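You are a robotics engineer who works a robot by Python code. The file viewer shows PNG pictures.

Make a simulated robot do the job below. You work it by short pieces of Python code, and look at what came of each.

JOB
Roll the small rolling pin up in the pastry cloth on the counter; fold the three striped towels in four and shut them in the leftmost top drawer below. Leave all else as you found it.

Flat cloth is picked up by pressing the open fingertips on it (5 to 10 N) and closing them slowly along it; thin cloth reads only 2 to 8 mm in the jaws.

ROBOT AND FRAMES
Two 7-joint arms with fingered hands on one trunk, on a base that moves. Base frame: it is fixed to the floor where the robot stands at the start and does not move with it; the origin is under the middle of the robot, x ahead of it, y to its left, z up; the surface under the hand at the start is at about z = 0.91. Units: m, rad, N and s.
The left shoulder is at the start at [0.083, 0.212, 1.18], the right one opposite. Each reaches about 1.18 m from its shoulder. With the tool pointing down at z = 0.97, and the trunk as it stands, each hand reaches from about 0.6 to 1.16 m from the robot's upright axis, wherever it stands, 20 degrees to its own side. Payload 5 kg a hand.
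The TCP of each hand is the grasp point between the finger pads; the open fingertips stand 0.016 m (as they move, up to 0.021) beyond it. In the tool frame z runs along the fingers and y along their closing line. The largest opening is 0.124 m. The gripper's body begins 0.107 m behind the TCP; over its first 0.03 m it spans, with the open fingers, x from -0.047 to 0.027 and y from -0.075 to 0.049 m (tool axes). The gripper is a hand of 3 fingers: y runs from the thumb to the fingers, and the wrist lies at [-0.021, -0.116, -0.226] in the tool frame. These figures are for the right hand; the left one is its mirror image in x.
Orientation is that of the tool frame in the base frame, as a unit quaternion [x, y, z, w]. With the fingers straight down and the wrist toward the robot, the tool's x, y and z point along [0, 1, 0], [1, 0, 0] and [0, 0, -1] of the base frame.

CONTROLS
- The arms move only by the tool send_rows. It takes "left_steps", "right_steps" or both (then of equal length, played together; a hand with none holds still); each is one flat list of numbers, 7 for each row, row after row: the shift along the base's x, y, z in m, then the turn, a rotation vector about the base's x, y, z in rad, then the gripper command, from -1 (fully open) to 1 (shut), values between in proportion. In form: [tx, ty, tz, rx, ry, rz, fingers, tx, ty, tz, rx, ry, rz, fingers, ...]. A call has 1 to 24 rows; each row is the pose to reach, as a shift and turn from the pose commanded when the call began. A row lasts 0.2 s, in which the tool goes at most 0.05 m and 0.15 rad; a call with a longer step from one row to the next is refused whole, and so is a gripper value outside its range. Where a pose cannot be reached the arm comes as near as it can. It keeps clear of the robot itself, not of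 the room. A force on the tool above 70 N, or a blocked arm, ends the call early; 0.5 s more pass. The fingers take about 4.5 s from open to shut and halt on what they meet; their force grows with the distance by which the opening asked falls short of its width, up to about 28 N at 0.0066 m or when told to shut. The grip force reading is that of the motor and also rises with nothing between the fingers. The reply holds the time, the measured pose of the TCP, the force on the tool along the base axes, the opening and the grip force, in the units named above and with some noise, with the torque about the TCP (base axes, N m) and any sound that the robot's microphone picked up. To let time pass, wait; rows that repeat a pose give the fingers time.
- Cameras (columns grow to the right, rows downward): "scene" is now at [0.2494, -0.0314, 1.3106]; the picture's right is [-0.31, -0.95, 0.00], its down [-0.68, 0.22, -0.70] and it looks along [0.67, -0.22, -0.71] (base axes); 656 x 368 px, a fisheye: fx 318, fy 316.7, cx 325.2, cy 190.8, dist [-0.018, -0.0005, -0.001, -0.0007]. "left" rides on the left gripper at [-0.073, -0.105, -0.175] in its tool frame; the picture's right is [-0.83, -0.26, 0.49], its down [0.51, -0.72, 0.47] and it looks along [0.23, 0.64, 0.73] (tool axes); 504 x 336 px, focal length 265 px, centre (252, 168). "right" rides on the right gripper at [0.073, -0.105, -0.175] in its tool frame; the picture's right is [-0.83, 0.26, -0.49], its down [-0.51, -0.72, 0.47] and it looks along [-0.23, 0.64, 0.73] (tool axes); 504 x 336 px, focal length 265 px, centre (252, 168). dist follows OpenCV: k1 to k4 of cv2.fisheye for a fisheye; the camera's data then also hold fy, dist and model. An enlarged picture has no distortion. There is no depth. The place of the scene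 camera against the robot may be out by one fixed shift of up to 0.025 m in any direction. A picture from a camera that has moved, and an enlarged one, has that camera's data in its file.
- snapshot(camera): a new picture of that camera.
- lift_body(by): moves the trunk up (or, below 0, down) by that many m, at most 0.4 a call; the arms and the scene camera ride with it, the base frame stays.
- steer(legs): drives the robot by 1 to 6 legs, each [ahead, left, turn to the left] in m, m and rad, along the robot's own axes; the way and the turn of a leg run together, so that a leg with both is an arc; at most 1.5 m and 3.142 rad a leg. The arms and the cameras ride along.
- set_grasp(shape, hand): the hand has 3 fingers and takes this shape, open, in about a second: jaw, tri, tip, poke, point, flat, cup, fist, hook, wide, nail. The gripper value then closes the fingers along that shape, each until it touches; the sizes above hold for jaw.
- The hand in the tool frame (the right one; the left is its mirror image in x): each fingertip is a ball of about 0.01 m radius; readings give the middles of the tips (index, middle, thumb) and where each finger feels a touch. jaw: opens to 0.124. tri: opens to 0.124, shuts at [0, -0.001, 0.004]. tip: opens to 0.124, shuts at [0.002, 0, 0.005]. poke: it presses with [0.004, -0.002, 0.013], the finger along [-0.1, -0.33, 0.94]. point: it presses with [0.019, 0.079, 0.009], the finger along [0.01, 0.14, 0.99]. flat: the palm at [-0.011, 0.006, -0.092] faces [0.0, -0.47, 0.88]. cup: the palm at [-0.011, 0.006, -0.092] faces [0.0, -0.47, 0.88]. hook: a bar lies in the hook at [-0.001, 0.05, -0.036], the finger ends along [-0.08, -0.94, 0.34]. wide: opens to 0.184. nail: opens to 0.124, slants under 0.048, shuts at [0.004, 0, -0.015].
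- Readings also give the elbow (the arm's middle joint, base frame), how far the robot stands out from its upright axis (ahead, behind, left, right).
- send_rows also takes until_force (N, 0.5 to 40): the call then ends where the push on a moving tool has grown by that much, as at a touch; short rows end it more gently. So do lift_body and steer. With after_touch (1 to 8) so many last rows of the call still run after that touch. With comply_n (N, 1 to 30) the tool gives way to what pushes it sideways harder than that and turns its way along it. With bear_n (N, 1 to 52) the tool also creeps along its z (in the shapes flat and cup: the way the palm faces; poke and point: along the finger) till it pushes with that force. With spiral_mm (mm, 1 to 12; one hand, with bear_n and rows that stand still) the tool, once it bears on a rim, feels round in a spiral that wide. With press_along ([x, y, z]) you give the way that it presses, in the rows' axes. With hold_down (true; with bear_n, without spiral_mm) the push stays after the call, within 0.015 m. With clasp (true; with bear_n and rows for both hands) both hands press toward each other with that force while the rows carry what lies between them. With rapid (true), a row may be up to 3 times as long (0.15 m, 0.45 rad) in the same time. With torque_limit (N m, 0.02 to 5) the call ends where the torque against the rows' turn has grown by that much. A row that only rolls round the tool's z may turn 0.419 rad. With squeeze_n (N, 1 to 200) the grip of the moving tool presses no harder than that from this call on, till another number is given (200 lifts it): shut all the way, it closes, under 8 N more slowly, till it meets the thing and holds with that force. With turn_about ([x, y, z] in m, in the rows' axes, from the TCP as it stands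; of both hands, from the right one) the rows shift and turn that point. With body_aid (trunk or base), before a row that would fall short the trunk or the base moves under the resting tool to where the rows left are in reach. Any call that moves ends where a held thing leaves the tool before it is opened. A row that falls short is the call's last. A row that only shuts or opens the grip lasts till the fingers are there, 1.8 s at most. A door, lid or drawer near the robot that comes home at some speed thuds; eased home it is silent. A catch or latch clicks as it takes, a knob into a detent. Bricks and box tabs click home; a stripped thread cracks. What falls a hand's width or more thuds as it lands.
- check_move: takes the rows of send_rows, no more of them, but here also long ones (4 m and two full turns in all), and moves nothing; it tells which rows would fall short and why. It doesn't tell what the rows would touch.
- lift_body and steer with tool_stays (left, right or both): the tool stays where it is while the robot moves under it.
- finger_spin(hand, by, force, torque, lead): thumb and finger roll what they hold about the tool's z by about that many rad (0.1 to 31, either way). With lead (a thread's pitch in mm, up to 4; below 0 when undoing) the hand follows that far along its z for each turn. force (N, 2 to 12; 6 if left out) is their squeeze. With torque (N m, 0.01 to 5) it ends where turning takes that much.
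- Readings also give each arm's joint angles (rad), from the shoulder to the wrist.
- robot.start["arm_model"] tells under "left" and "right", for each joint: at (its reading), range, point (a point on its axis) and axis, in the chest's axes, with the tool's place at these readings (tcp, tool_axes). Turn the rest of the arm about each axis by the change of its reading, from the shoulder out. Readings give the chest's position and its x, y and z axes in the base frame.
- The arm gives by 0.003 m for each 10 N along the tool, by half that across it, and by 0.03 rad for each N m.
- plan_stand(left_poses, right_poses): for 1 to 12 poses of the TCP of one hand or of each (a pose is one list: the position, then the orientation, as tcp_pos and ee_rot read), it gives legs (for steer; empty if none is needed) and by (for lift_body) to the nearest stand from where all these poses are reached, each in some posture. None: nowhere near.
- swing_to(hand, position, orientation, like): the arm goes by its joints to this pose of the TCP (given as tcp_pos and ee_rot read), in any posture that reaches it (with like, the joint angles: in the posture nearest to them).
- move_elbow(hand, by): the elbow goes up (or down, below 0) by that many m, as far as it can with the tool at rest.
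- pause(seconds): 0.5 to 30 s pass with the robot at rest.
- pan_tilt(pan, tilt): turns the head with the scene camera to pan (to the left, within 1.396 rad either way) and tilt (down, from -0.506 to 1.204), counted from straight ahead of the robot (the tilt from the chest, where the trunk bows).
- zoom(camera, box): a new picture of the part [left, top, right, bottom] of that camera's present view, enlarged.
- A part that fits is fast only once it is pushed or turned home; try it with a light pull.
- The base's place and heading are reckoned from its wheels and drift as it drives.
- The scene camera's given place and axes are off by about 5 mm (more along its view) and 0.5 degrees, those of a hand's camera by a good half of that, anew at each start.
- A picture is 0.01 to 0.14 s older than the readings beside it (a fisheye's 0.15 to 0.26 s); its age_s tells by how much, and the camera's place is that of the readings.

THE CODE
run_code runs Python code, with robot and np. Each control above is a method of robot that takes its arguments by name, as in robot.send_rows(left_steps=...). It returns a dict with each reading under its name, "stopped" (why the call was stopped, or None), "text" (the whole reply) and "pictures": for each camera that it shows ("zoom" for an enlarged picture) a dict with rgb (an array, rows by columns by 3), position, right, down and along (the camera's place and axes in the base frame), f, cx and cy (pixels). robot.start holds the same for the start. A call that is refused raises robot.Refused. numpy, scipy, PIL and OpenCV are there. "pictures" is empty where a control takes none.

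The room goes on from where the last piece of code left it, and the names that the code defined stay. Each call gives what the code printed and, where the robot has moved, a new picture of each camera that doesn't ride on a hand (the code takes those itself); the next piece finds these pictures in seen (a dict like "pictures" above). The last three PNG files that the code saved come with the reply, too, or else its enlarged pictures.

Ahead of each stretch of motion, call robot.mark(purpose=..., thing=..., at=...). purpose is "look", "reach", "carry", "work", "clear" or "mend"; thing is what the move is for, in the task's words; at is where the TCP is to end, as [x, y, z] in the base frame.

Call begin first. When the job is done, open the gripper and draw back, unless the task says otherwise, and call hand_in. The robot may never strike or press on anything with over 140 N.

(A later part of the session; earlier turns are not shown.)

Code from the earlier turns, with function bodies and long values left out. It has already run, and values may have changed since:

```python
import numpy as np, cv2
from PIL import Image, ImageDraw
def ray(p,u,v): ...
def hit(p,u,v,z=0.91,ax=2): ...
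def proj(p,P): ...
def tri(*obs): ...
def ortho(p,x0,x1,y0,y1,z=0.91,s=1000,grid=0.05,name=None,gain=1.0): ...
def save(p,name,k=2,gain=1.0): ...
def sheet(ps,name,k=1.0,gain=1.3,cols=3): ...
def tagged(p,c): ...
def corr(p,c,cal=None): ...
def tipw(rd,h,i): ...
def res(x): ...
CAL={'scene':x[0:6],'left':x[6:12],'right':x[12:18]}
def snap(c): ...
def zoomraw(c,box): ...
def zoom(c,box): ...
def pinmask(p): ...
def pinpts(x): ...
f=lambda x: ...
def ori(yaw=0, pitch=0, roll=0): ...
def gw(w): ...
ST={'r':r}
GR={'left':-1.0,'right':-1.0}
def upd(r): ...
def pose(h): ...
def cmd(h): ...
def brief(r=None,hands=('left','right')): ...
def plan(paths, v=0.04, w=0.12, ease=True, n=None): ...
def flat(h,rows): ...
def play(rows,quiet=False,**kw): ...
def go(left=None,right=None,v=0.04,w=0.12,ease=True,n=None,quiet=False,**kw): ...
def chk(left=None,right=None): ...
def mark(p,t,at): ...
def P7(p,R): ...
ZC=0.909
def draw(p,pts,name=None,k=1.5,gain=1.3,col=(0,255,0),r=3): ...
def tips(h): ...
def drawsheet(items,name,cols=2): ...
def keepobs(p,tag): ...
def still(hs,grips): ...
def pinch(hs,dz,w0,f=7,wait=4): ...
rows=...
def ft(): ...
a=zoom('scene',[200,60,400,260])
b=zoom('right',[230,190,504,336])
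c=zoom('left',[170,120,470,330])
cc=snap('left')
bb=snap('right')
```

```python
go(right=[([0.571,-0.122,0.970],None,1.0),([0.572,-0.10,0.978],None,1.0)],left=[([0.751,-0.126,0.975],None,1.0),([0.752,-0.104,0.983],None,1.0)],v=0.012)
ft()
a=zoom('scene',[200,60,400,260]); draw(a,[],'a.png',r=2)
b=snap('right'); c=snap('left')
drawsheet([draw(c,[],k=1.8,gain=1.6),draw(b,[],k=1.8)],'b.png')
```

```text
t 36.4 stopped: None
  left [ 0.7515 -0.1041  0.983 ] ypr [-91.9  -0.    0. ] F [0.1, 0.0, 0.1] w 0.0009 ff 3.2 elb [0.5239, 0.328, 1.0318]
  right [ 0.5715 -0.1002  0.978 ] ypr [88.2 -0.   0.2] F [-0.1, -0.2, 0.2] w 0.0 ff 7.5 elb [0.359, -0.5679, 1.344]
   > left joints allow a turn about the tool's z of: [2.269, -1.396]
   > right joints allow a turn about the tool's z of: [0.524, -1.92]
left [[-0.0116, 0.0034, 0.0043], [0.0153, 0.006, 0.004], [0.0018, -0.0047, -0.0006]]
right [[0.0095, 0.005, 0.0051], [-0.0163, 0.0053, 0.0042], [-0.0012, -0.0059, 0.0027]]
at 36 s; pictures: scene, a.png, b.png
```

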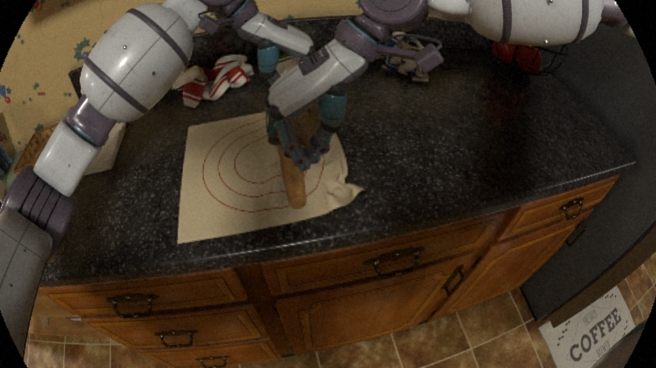

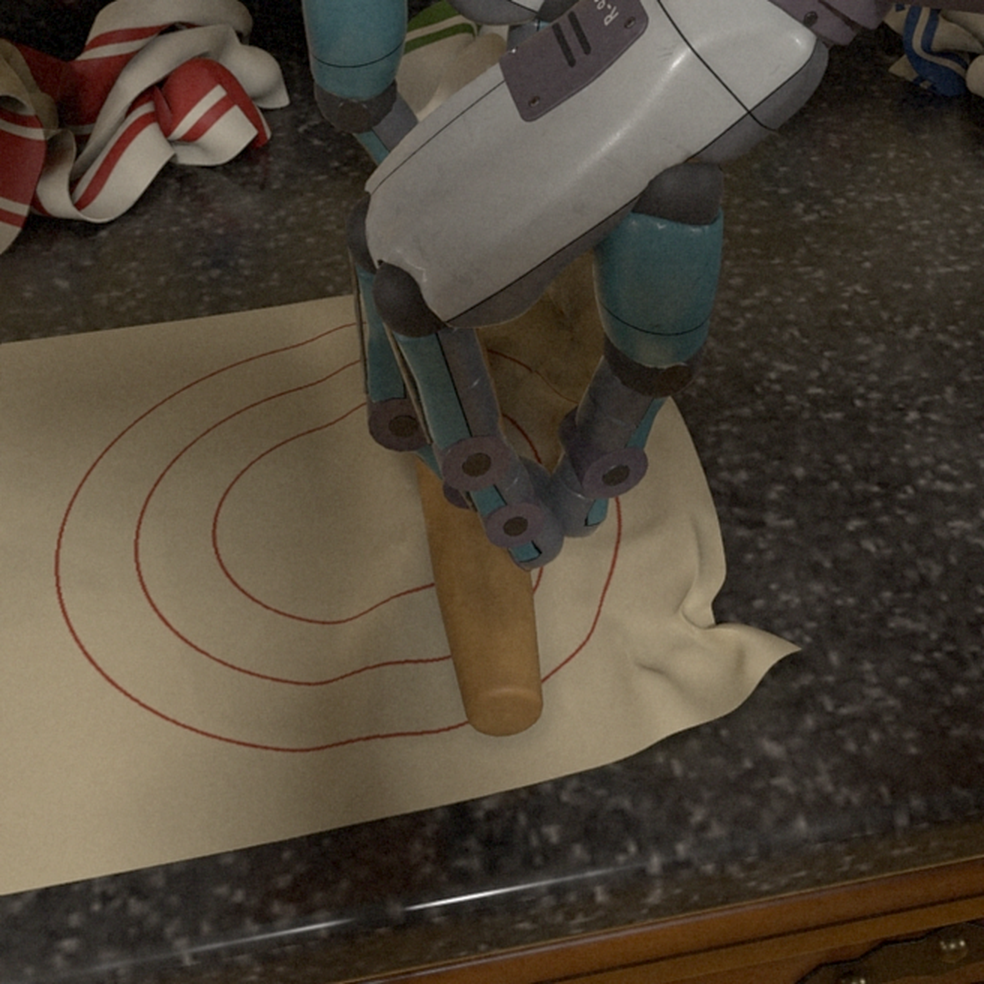

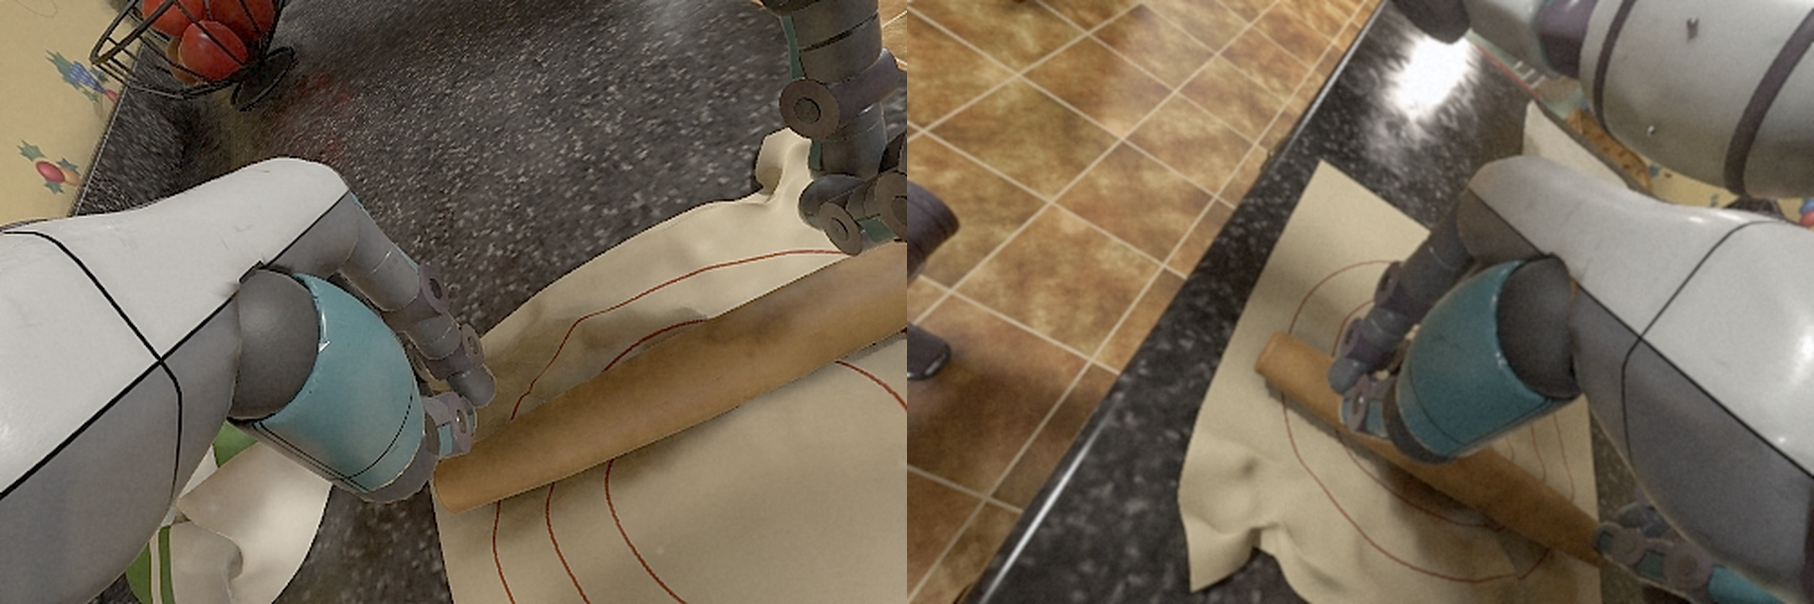

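```python
print(ST['r']['text'])
r=upd(robot.pause(seconds=0.5)); brief(r); ft()
cc=snap('left'); bb=snap('right')
drawsheet([ortho(cc,0.45,0.9,-0.25,0.05,z=ZC+0.002,s=2000,gain=1.5),ortho(bb,0.45,0.9,-0.25,0.05,z=ZC+0.002,s=2000,gain=1.5),ortho(a,0.45,0.9,-0.25,0.05,z=ZC+0.002,s=2000,gain=1.5)],'o.png',3)
```

```text
time: 36.4
left_tcp_pos: [0.7515, -0.1041, 0.983]
left_ee_rot: [1.0, -0.017, 0.0, 0.0]
left_force: [0.1, 0.0, 0.1]
left_moment: [0.0, 0.0, -0.01]
left_gripper_width: 0.0009
left_finger_force: 3.2
left_shape: jaw
left_fingertips: [[-0.0116, 0.0034, 0.0043], [0.0153, 0.006, 0.004], [0.0018, -0.0047, -0.0006]]
left_joint angles: [1.747, 0.307, -0.946, 1.497, 1.501, -1.475, -0.559]
left_elbow: [0.5239, 0.328, 1.0318]
right_tcp_pos: [0.5715, -0.1002, 0.978]
right_ee_rot: [0.016, 1.0, 0.0, -0.002]
right_force: [-0.1, -0.2, 0.2]
right_moment: [0.02, -0.04, -0.03]
right_gripper_width: 0.0
right_finger_force: 7.5
right_shape: jaw
right_fingertips: [[0.0095, 0.005, 0.0051], [-0.0163, 0.0053, 0.0042], [-0.0012, -0.0059, 0.0027]]
right_joint angles: [-0.419, 2.244, 0.89, 2.135, 2.239, -0.688, -0.735]
right_elbow: [0.359, -0.5679, 1.344]
left joints allow a turn about the tool's z of: [2.269, -1.396]
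right joints allow a turn about the tool's z of: [0.524, -1.92]
trunk travel left (down, up): [-0.374, 0.19]
robot x, y, heading: [-0.0007, 0.0013, 0.001]
stands out: [0.83, 0.28, 0.42, 0.66]
chest position: [0.0657, 0.0003, 1.1901]
chest axes: [[0.8546, -0.0001, -0.5193], [0.0, 1.0, -0.0002], [0.5193, 0.0002, 0.8546]]
head pan, tilt: [-0.25, 0.852]
t 37.0 stopped: None
  left [ 0.7516 -0.1044  0.983 ] ypr [-91.9  -0.1  -0. ] F [0.1, 0.2, 0.1] w 0.0025 ff 0.1 elb [0.5239, 0.328, 1.0318]
  right [ 0.5714 -0.1003  0.9779] ypr [88.2  0.1  0.2] F [-0.1, 0.0, 0.1] w 0.0 ff 2.8 elb [0.359, -0.5679, 1.344]
left [[-0.0101, 0.0067, 0.0056], [0.0172, 0.0062, 0.0052], [0.0019, -0.0141, 0.0015]]
right [[0.01, 0.0063, 0.005], [-0.0164, 0.0047, 0.0045], [-0.0016, -0.0069, 0.0031]]
at 37 s; pictures: scene, o.png
```

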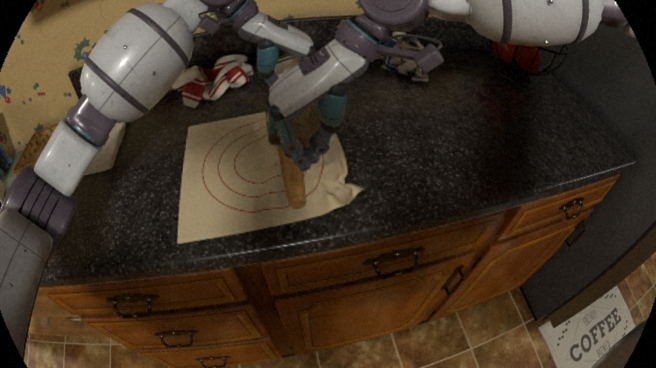

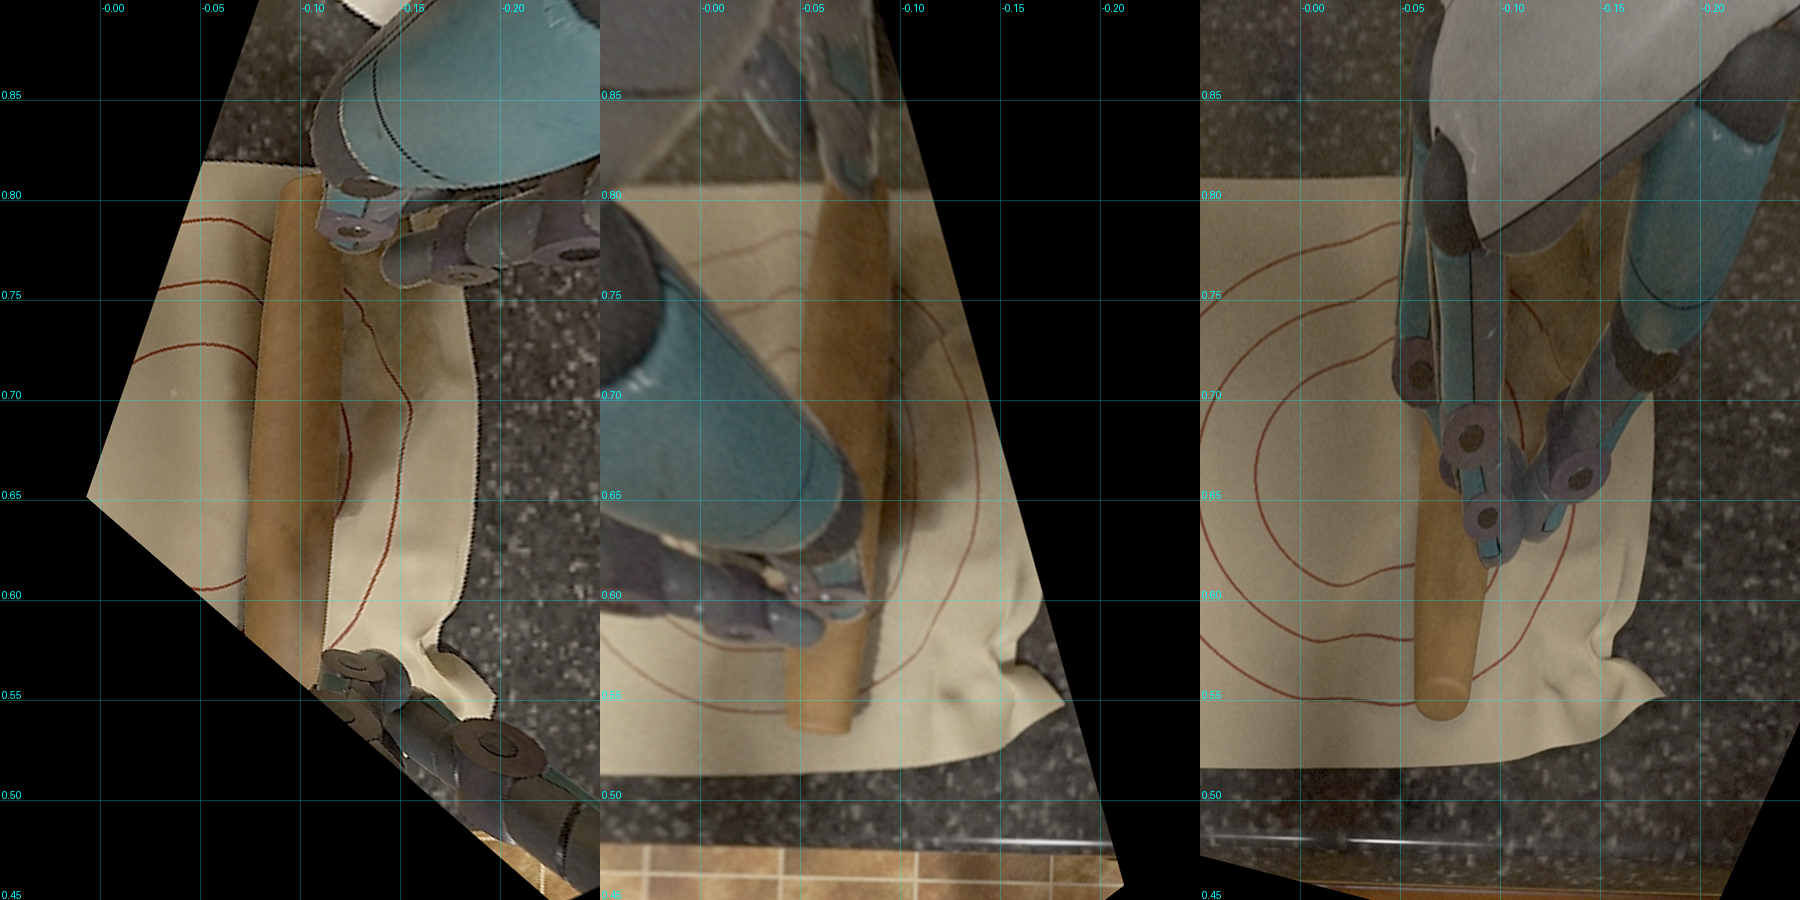

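```python
pR=np.array([0.562,-0.146,0.965]); pL=np.array([0.765,-0.150,0.97])
c1=chk(right=[(pR,ori(38),None),(pR-[0,0,0.042],None,None),([0.55,-0.1,0.99],ori(60),None),([0.55,-0.03,0.94],ori(80),None)],left=[(pL,ori(-40),None),(pL-[0,0,0.042],None,None),([0.78,-0.1,0.99],ori(-60),None),([0.78,-0.03,0.94],ori(-80),None)])
if 'every row is in reach' in c1['text']:
    mark('mend','pastry cloth',pR)
    go(right=[(pR+[0,0.02,0.012],ori(62),gw(0.03)),(pR,ori(38),gw(0.055))],left=[(pL+[0,0.02,0.012],ori(-65),gw(0.03)),(pL,ori(-40),gw(0.055))])
    a=zoom('scene',[200,60,400,260]); draw(a,tips('left')+tips('right'),'a.png',r=2)
    b=snap('right'); c=snap('left'); keepobs(a,'a2');keepobs(b,'b2');keepobs(c,'c2')
    drawsheet([draw(c,tips('left')+tips('right'),k=1.8,gain=1.6),draw(b,tips('left')+tips('right'),k=1.8)],'b.png')
    drawsheet([ortho(p,0.45,0.9,-0.25,0.05,z=ZC+0.002,s=2000,gain=1.5) for p in (c,b,a)],'o.png',3)
```

```text
every row is in reach
left fingertips at the last pose, as now bent (base frame): [[0.771, -0.039, 0.934], [0.797, -0.034, 0.935], [0.78, -0.016, 0.938]]
right fingertips at the last pose, as now bent (base frame): [[0.541, -0.022, 0.935], [0.567, -0.028, 0.935], [0.55, -0.037, 0.937]]
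t 39.3 stopped: None
  left [ 0.765  -0.1509  0.9702] ypr [-39.9  -0.1  -0.3] F [0.2, 0.0, 0.3] w 0.0496 ff 0.1 elb [0.5249, 0.3131, 1.0232]
  right [ 0.5623 -0.1466  0.9652] ypr [38.2  0.3 -0. ] F [-0.2, 0.1, 0.1] w 0.0483 ff 0.1 elb [0.2989, -0.5668, 1.419]
   > left joints allow a turn about the tool's z of: [3.142, -2.967]
   > right joints allow a turn about the tool's z of: [1.92, -0.175]
at 39 s; pictures: scene, a.png, b.png, o.png
```

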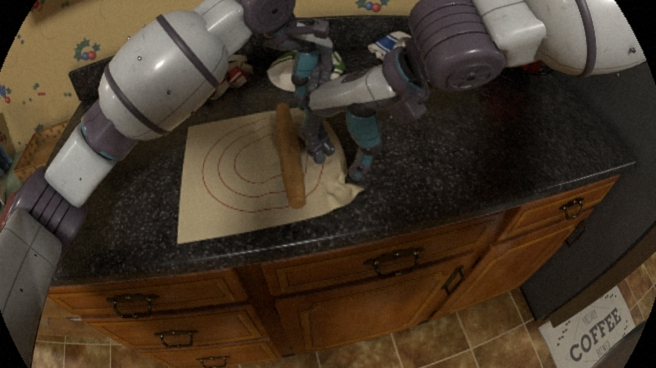

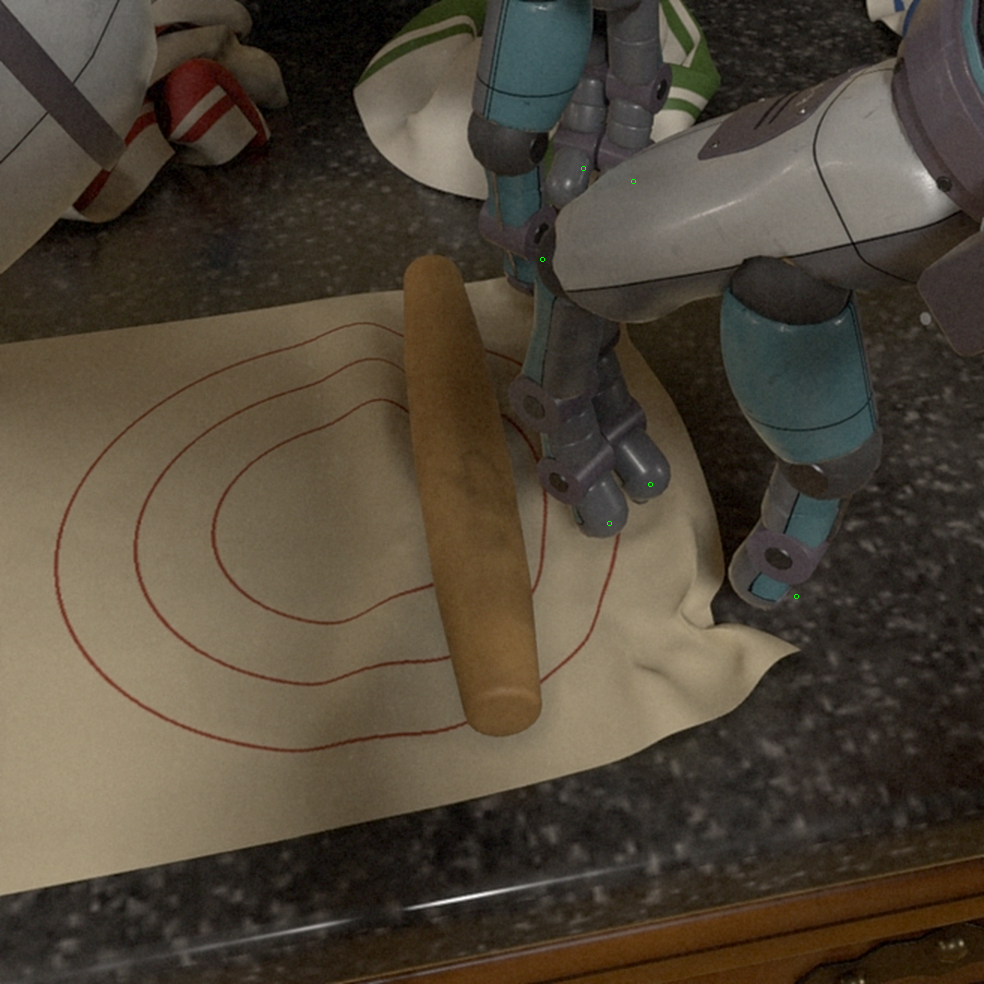

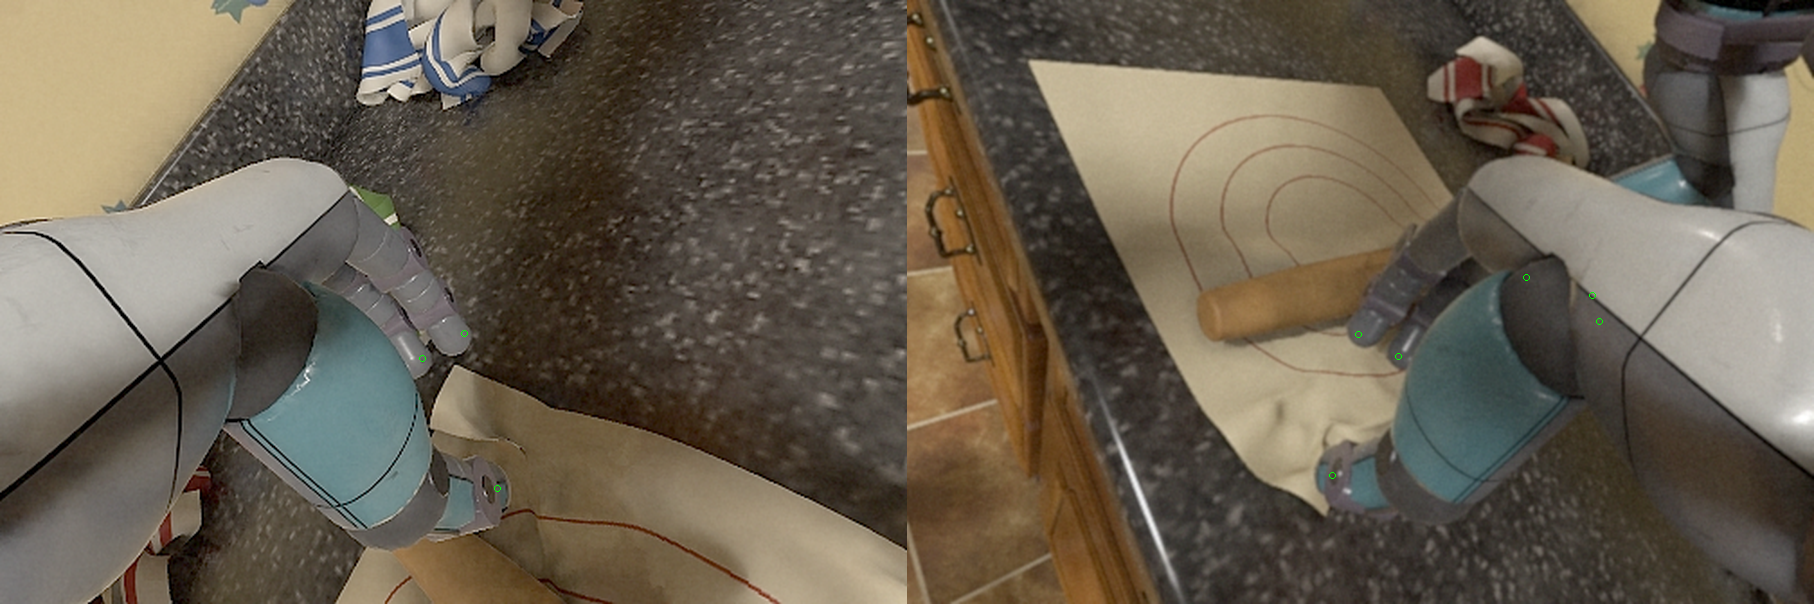

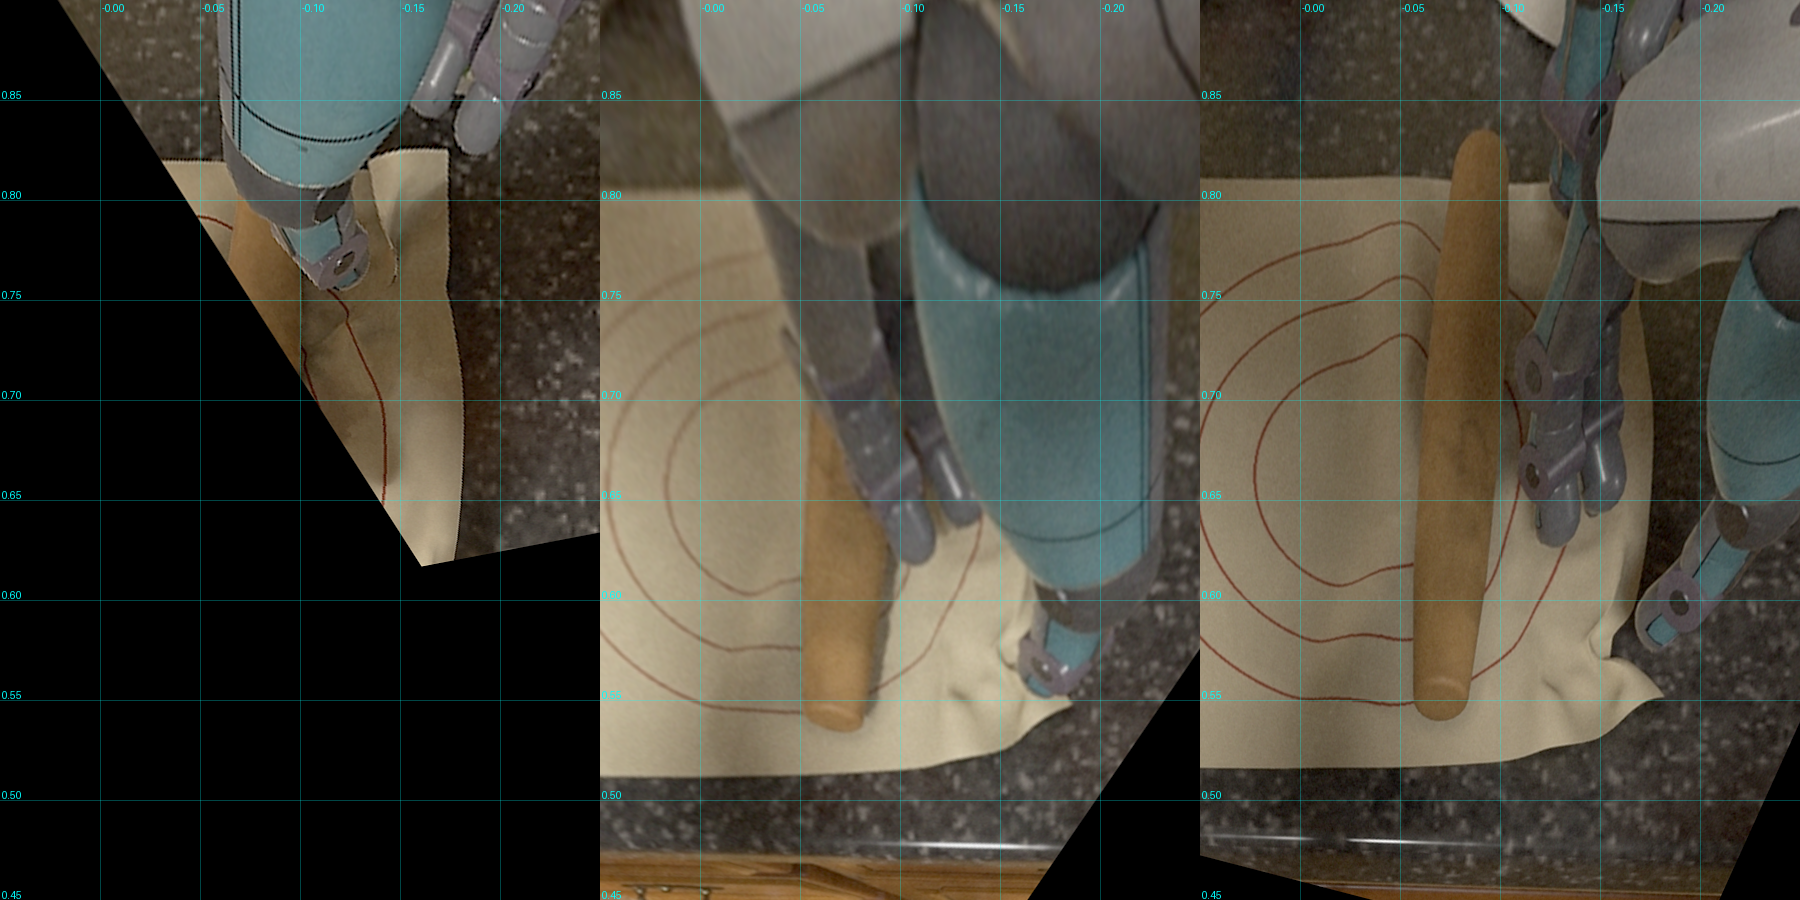

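```python
r=upd(robot.pause(seconds=0.5))
b=zoom('right',[200,150,340,300]); c=zoom('left',[180,150,320,300])
def draw2(p,pts,k=2,gain=1.7):
    I=draw(p,[],k=k,gain=gain); d=ImageDraw.Draw(I)
    for P in pts:
        for q,col in ((p,(0,255,0)),(p['raw'],(255,0,0))):
            u,v=(proj(q,P)+0.5)*k-0.5; rr=0.009*q['f']/np.dot(P-q['position'],q['along'])*k
            d.ellipse([u-rr,v-rr,u+rr,v+rr],outline=col)
    return I
drawsheet([draw2(c,tips('left')),draw2(b,tips('right'))],'b.png')
a=zoom('scene',[270,110,390,230]); draw2(a,tips('left')+tips('right'),1.5).save('a.png')
```

```text
at 40 s; pictures: scene, a.png
```

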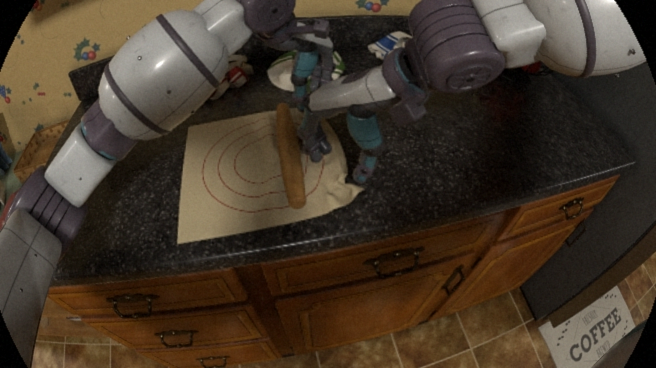

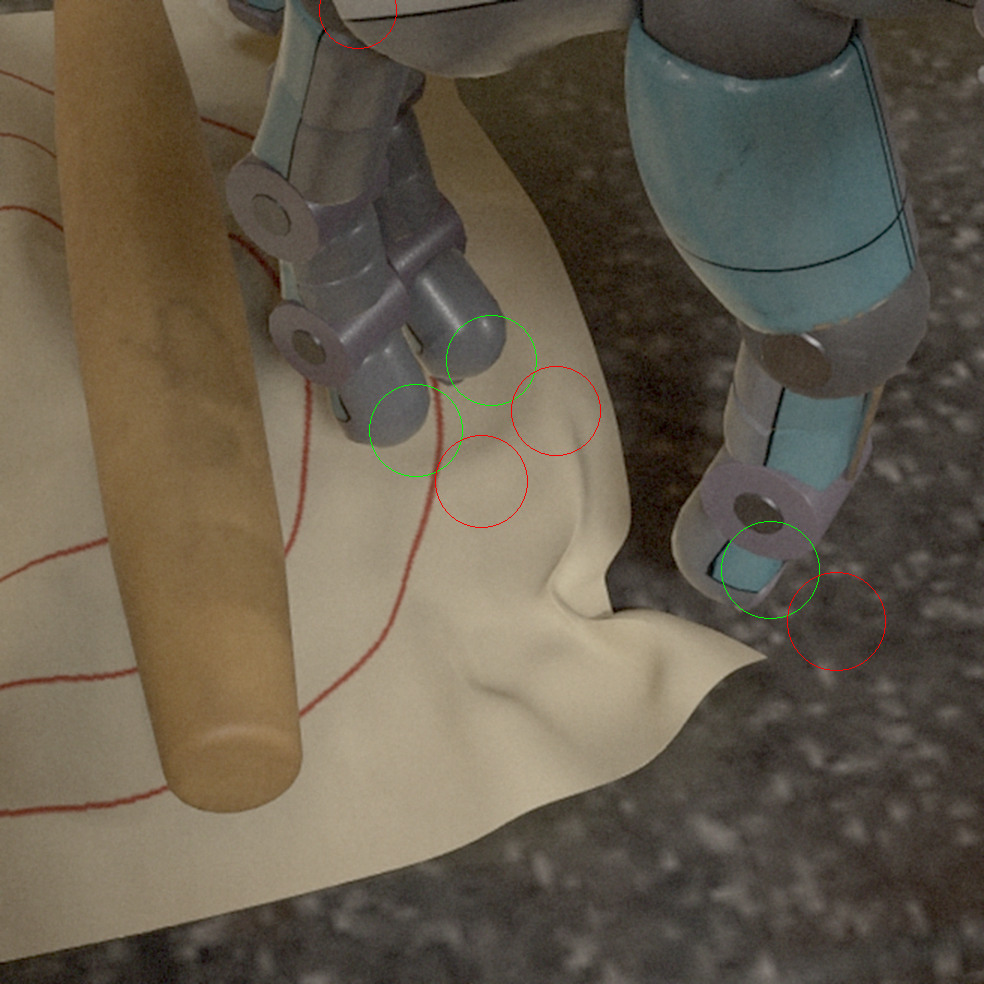

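View /workdir/runs/start0/b.png

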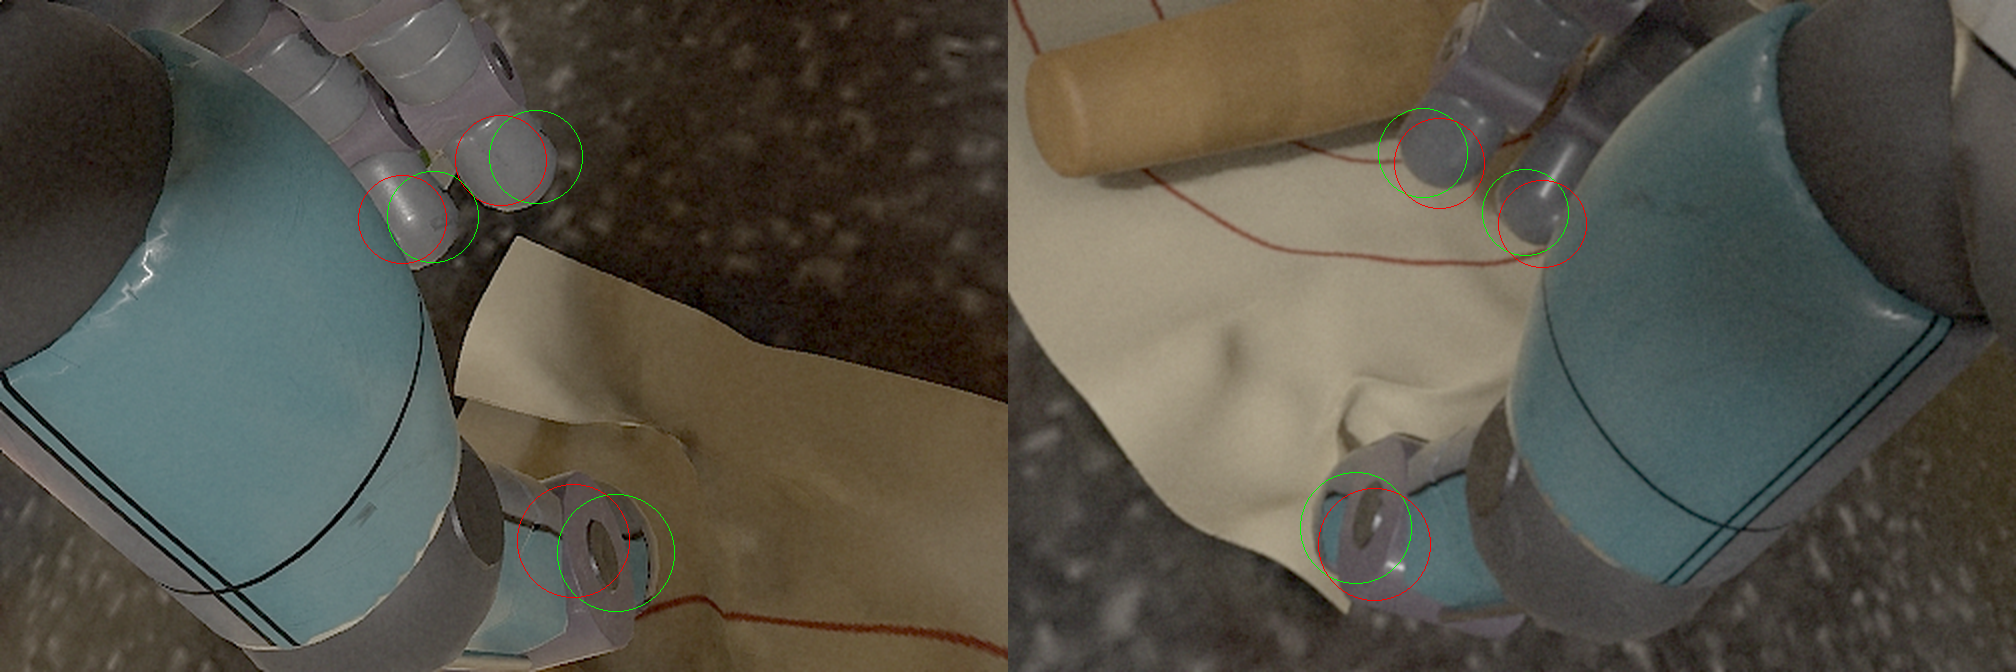

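```python
CAL['left']=np.array([-0.0007,-0.0003,0,0.0013,-0.003,0]); CAL['right']=np.array([-0.0003,0.0015,0,-0.0067,-0.0013,0])
import itertools
_n=itertools.count(100)
def out(I):
    name='p%d.png'%next(_n); I.save(name); return name
def row(items,cols=3):
    w=max(i.width for i in items); h=max(i.height for i in items); rows=(len(items)+cols-1)//cols
    I=Image.new('RGB',(w*min(cols,len(items)),h*rows))
    for n,i in enumerate(items): I.paste(i,((n%cols)*w,(n//cols)*h))
    return out(I)
b=snap('right'); c=snap('left'); a=zoom('scene',[200,60,400,260])
row([ortho(p,0.48,0.85,-0.22,0.03,z=0.9286,s=2400,gain=1.5,grid=0.02) for p in (c,b,a)])
row([ortho(p,0.48,0.85,-0.22,0.03,z=0.912,s=2400,gain=1.5,grid=0.02) for p in (c,b,a)])
print(tips('left'),tips('right'))
```

```text
[array([ 0.7878, -0.1807,  0.9654]), array([ 0.804 , -0.1622,  0.9648]), array([ 0.7365, -0.1262,  0.9661])] [array([ 0.585 , -0.116 ,  0.9599]), array([ 0.6016, -0.1359,  0.959 ]), array([ 0.5318, -0.1698,  0.9615])]
at 40 s; pictures: p100.png, p101.png
```

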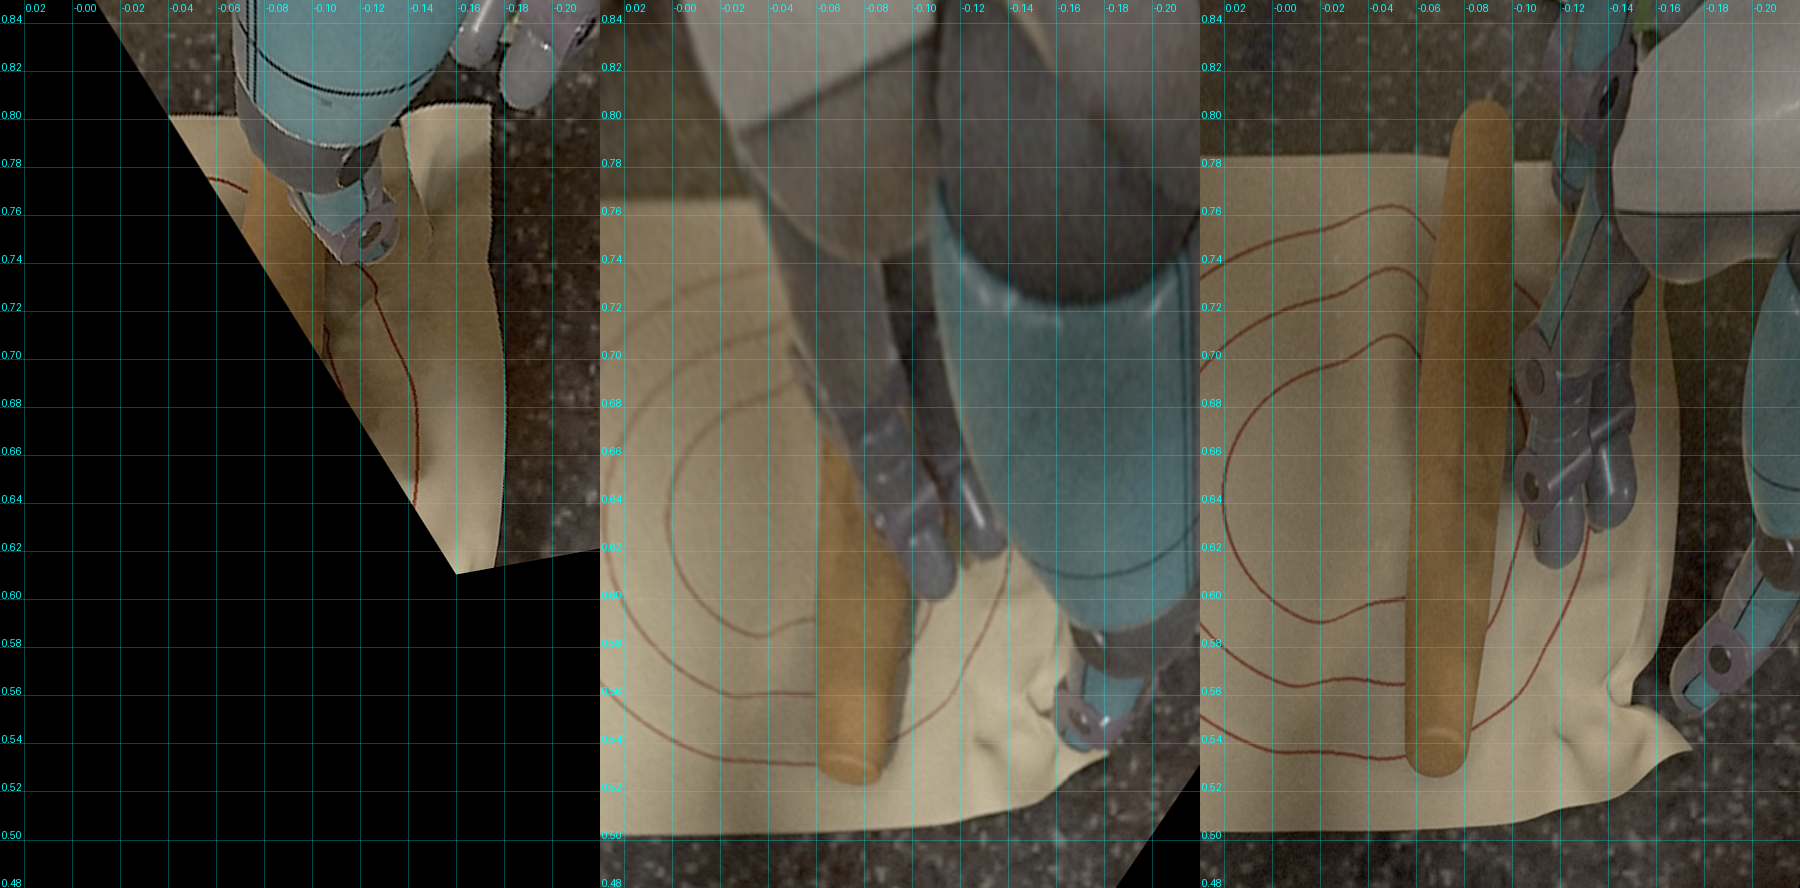

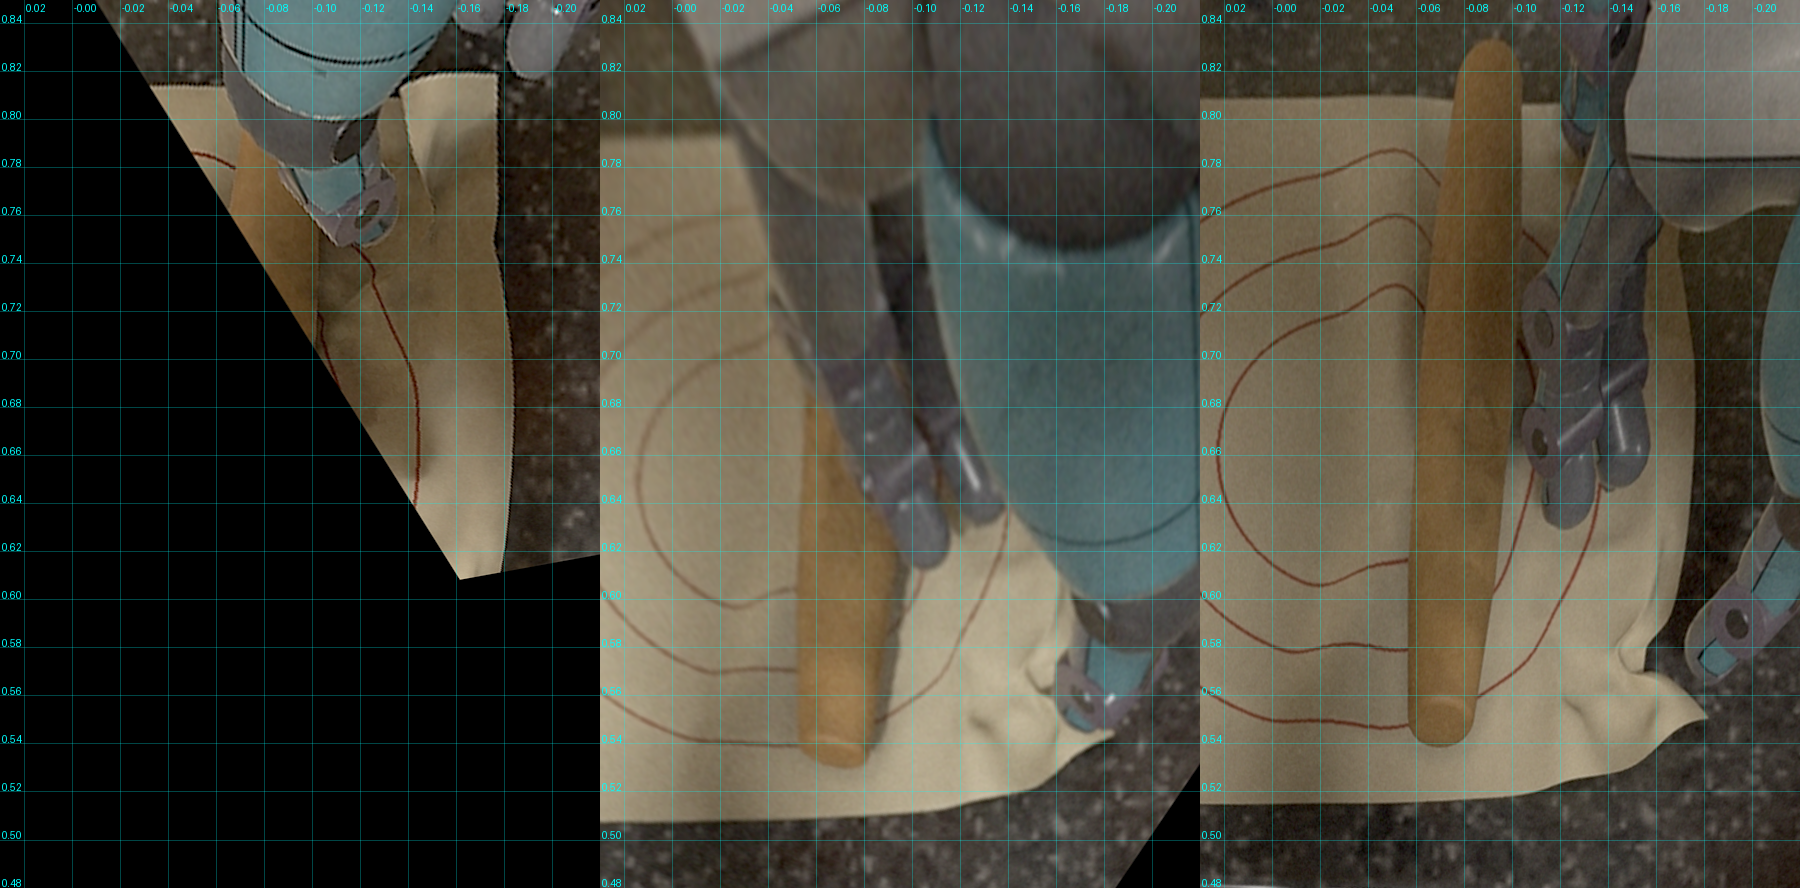

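```python
mark('work','small rolling pin',[0.562,-0.066,0.956])
go(right=[([0.562,-0.121,0.959],None,None)],left=[([0.765,-0.124,0.963],None,None)],v=0.02,quiet=True)
rows={}
for h,dy in (('right',0.052),('left',0.058)):
    p,R=cmd(h); rr=[(p+[0,0,-0.002],R,GR[h])]*4
    for t in np.linspace(0,1,10)[1:]:
        rr.append((p+[0,dy*t,-0.002+0.003*np.sin(np.pi*t)],R,GR[h]))
    rows[h]=rr+[rr[-1]]
play(rows,bear_n=2.5)
b=snap('right'); c=snap('left'); a=zoom('scene',[200,60,400,260])
out(draw(a,[])); row([ortho(p,0.48,0.85,-0.22,0.03,z=0.9286,s=2400,gain=1.5,grid=0.02) for p in (c,b,a)])
```

```text
t 44.0 stopped: None
  right [ 0.5618 -0.0699  0.9511] ypr [38.3  0.3 -0.3] F [-0.8, -0.6, 2.2] w 0.0551 ff 0.0 elb [0.371, -0.5159, 1.4131]
  left [ 0.7647 -0.0665  0.9524] ypr [-40.1  -0.1  -0.2] F [0.0, 0.1, 0.1] w 0.0547 ff 0.1 elb [0.495, 0.3829, 1.006]
   > right_touch: [-, [-0.0095, 0.0392, 0.0138], -]
   > left joints allow a turn about the tool's z of: [3.316, -2.618]
   > right joints allow a turn about the tool's z of: [1.396, -0.349]
at 44 s; pictures: scene, p102.png, p103.png
```

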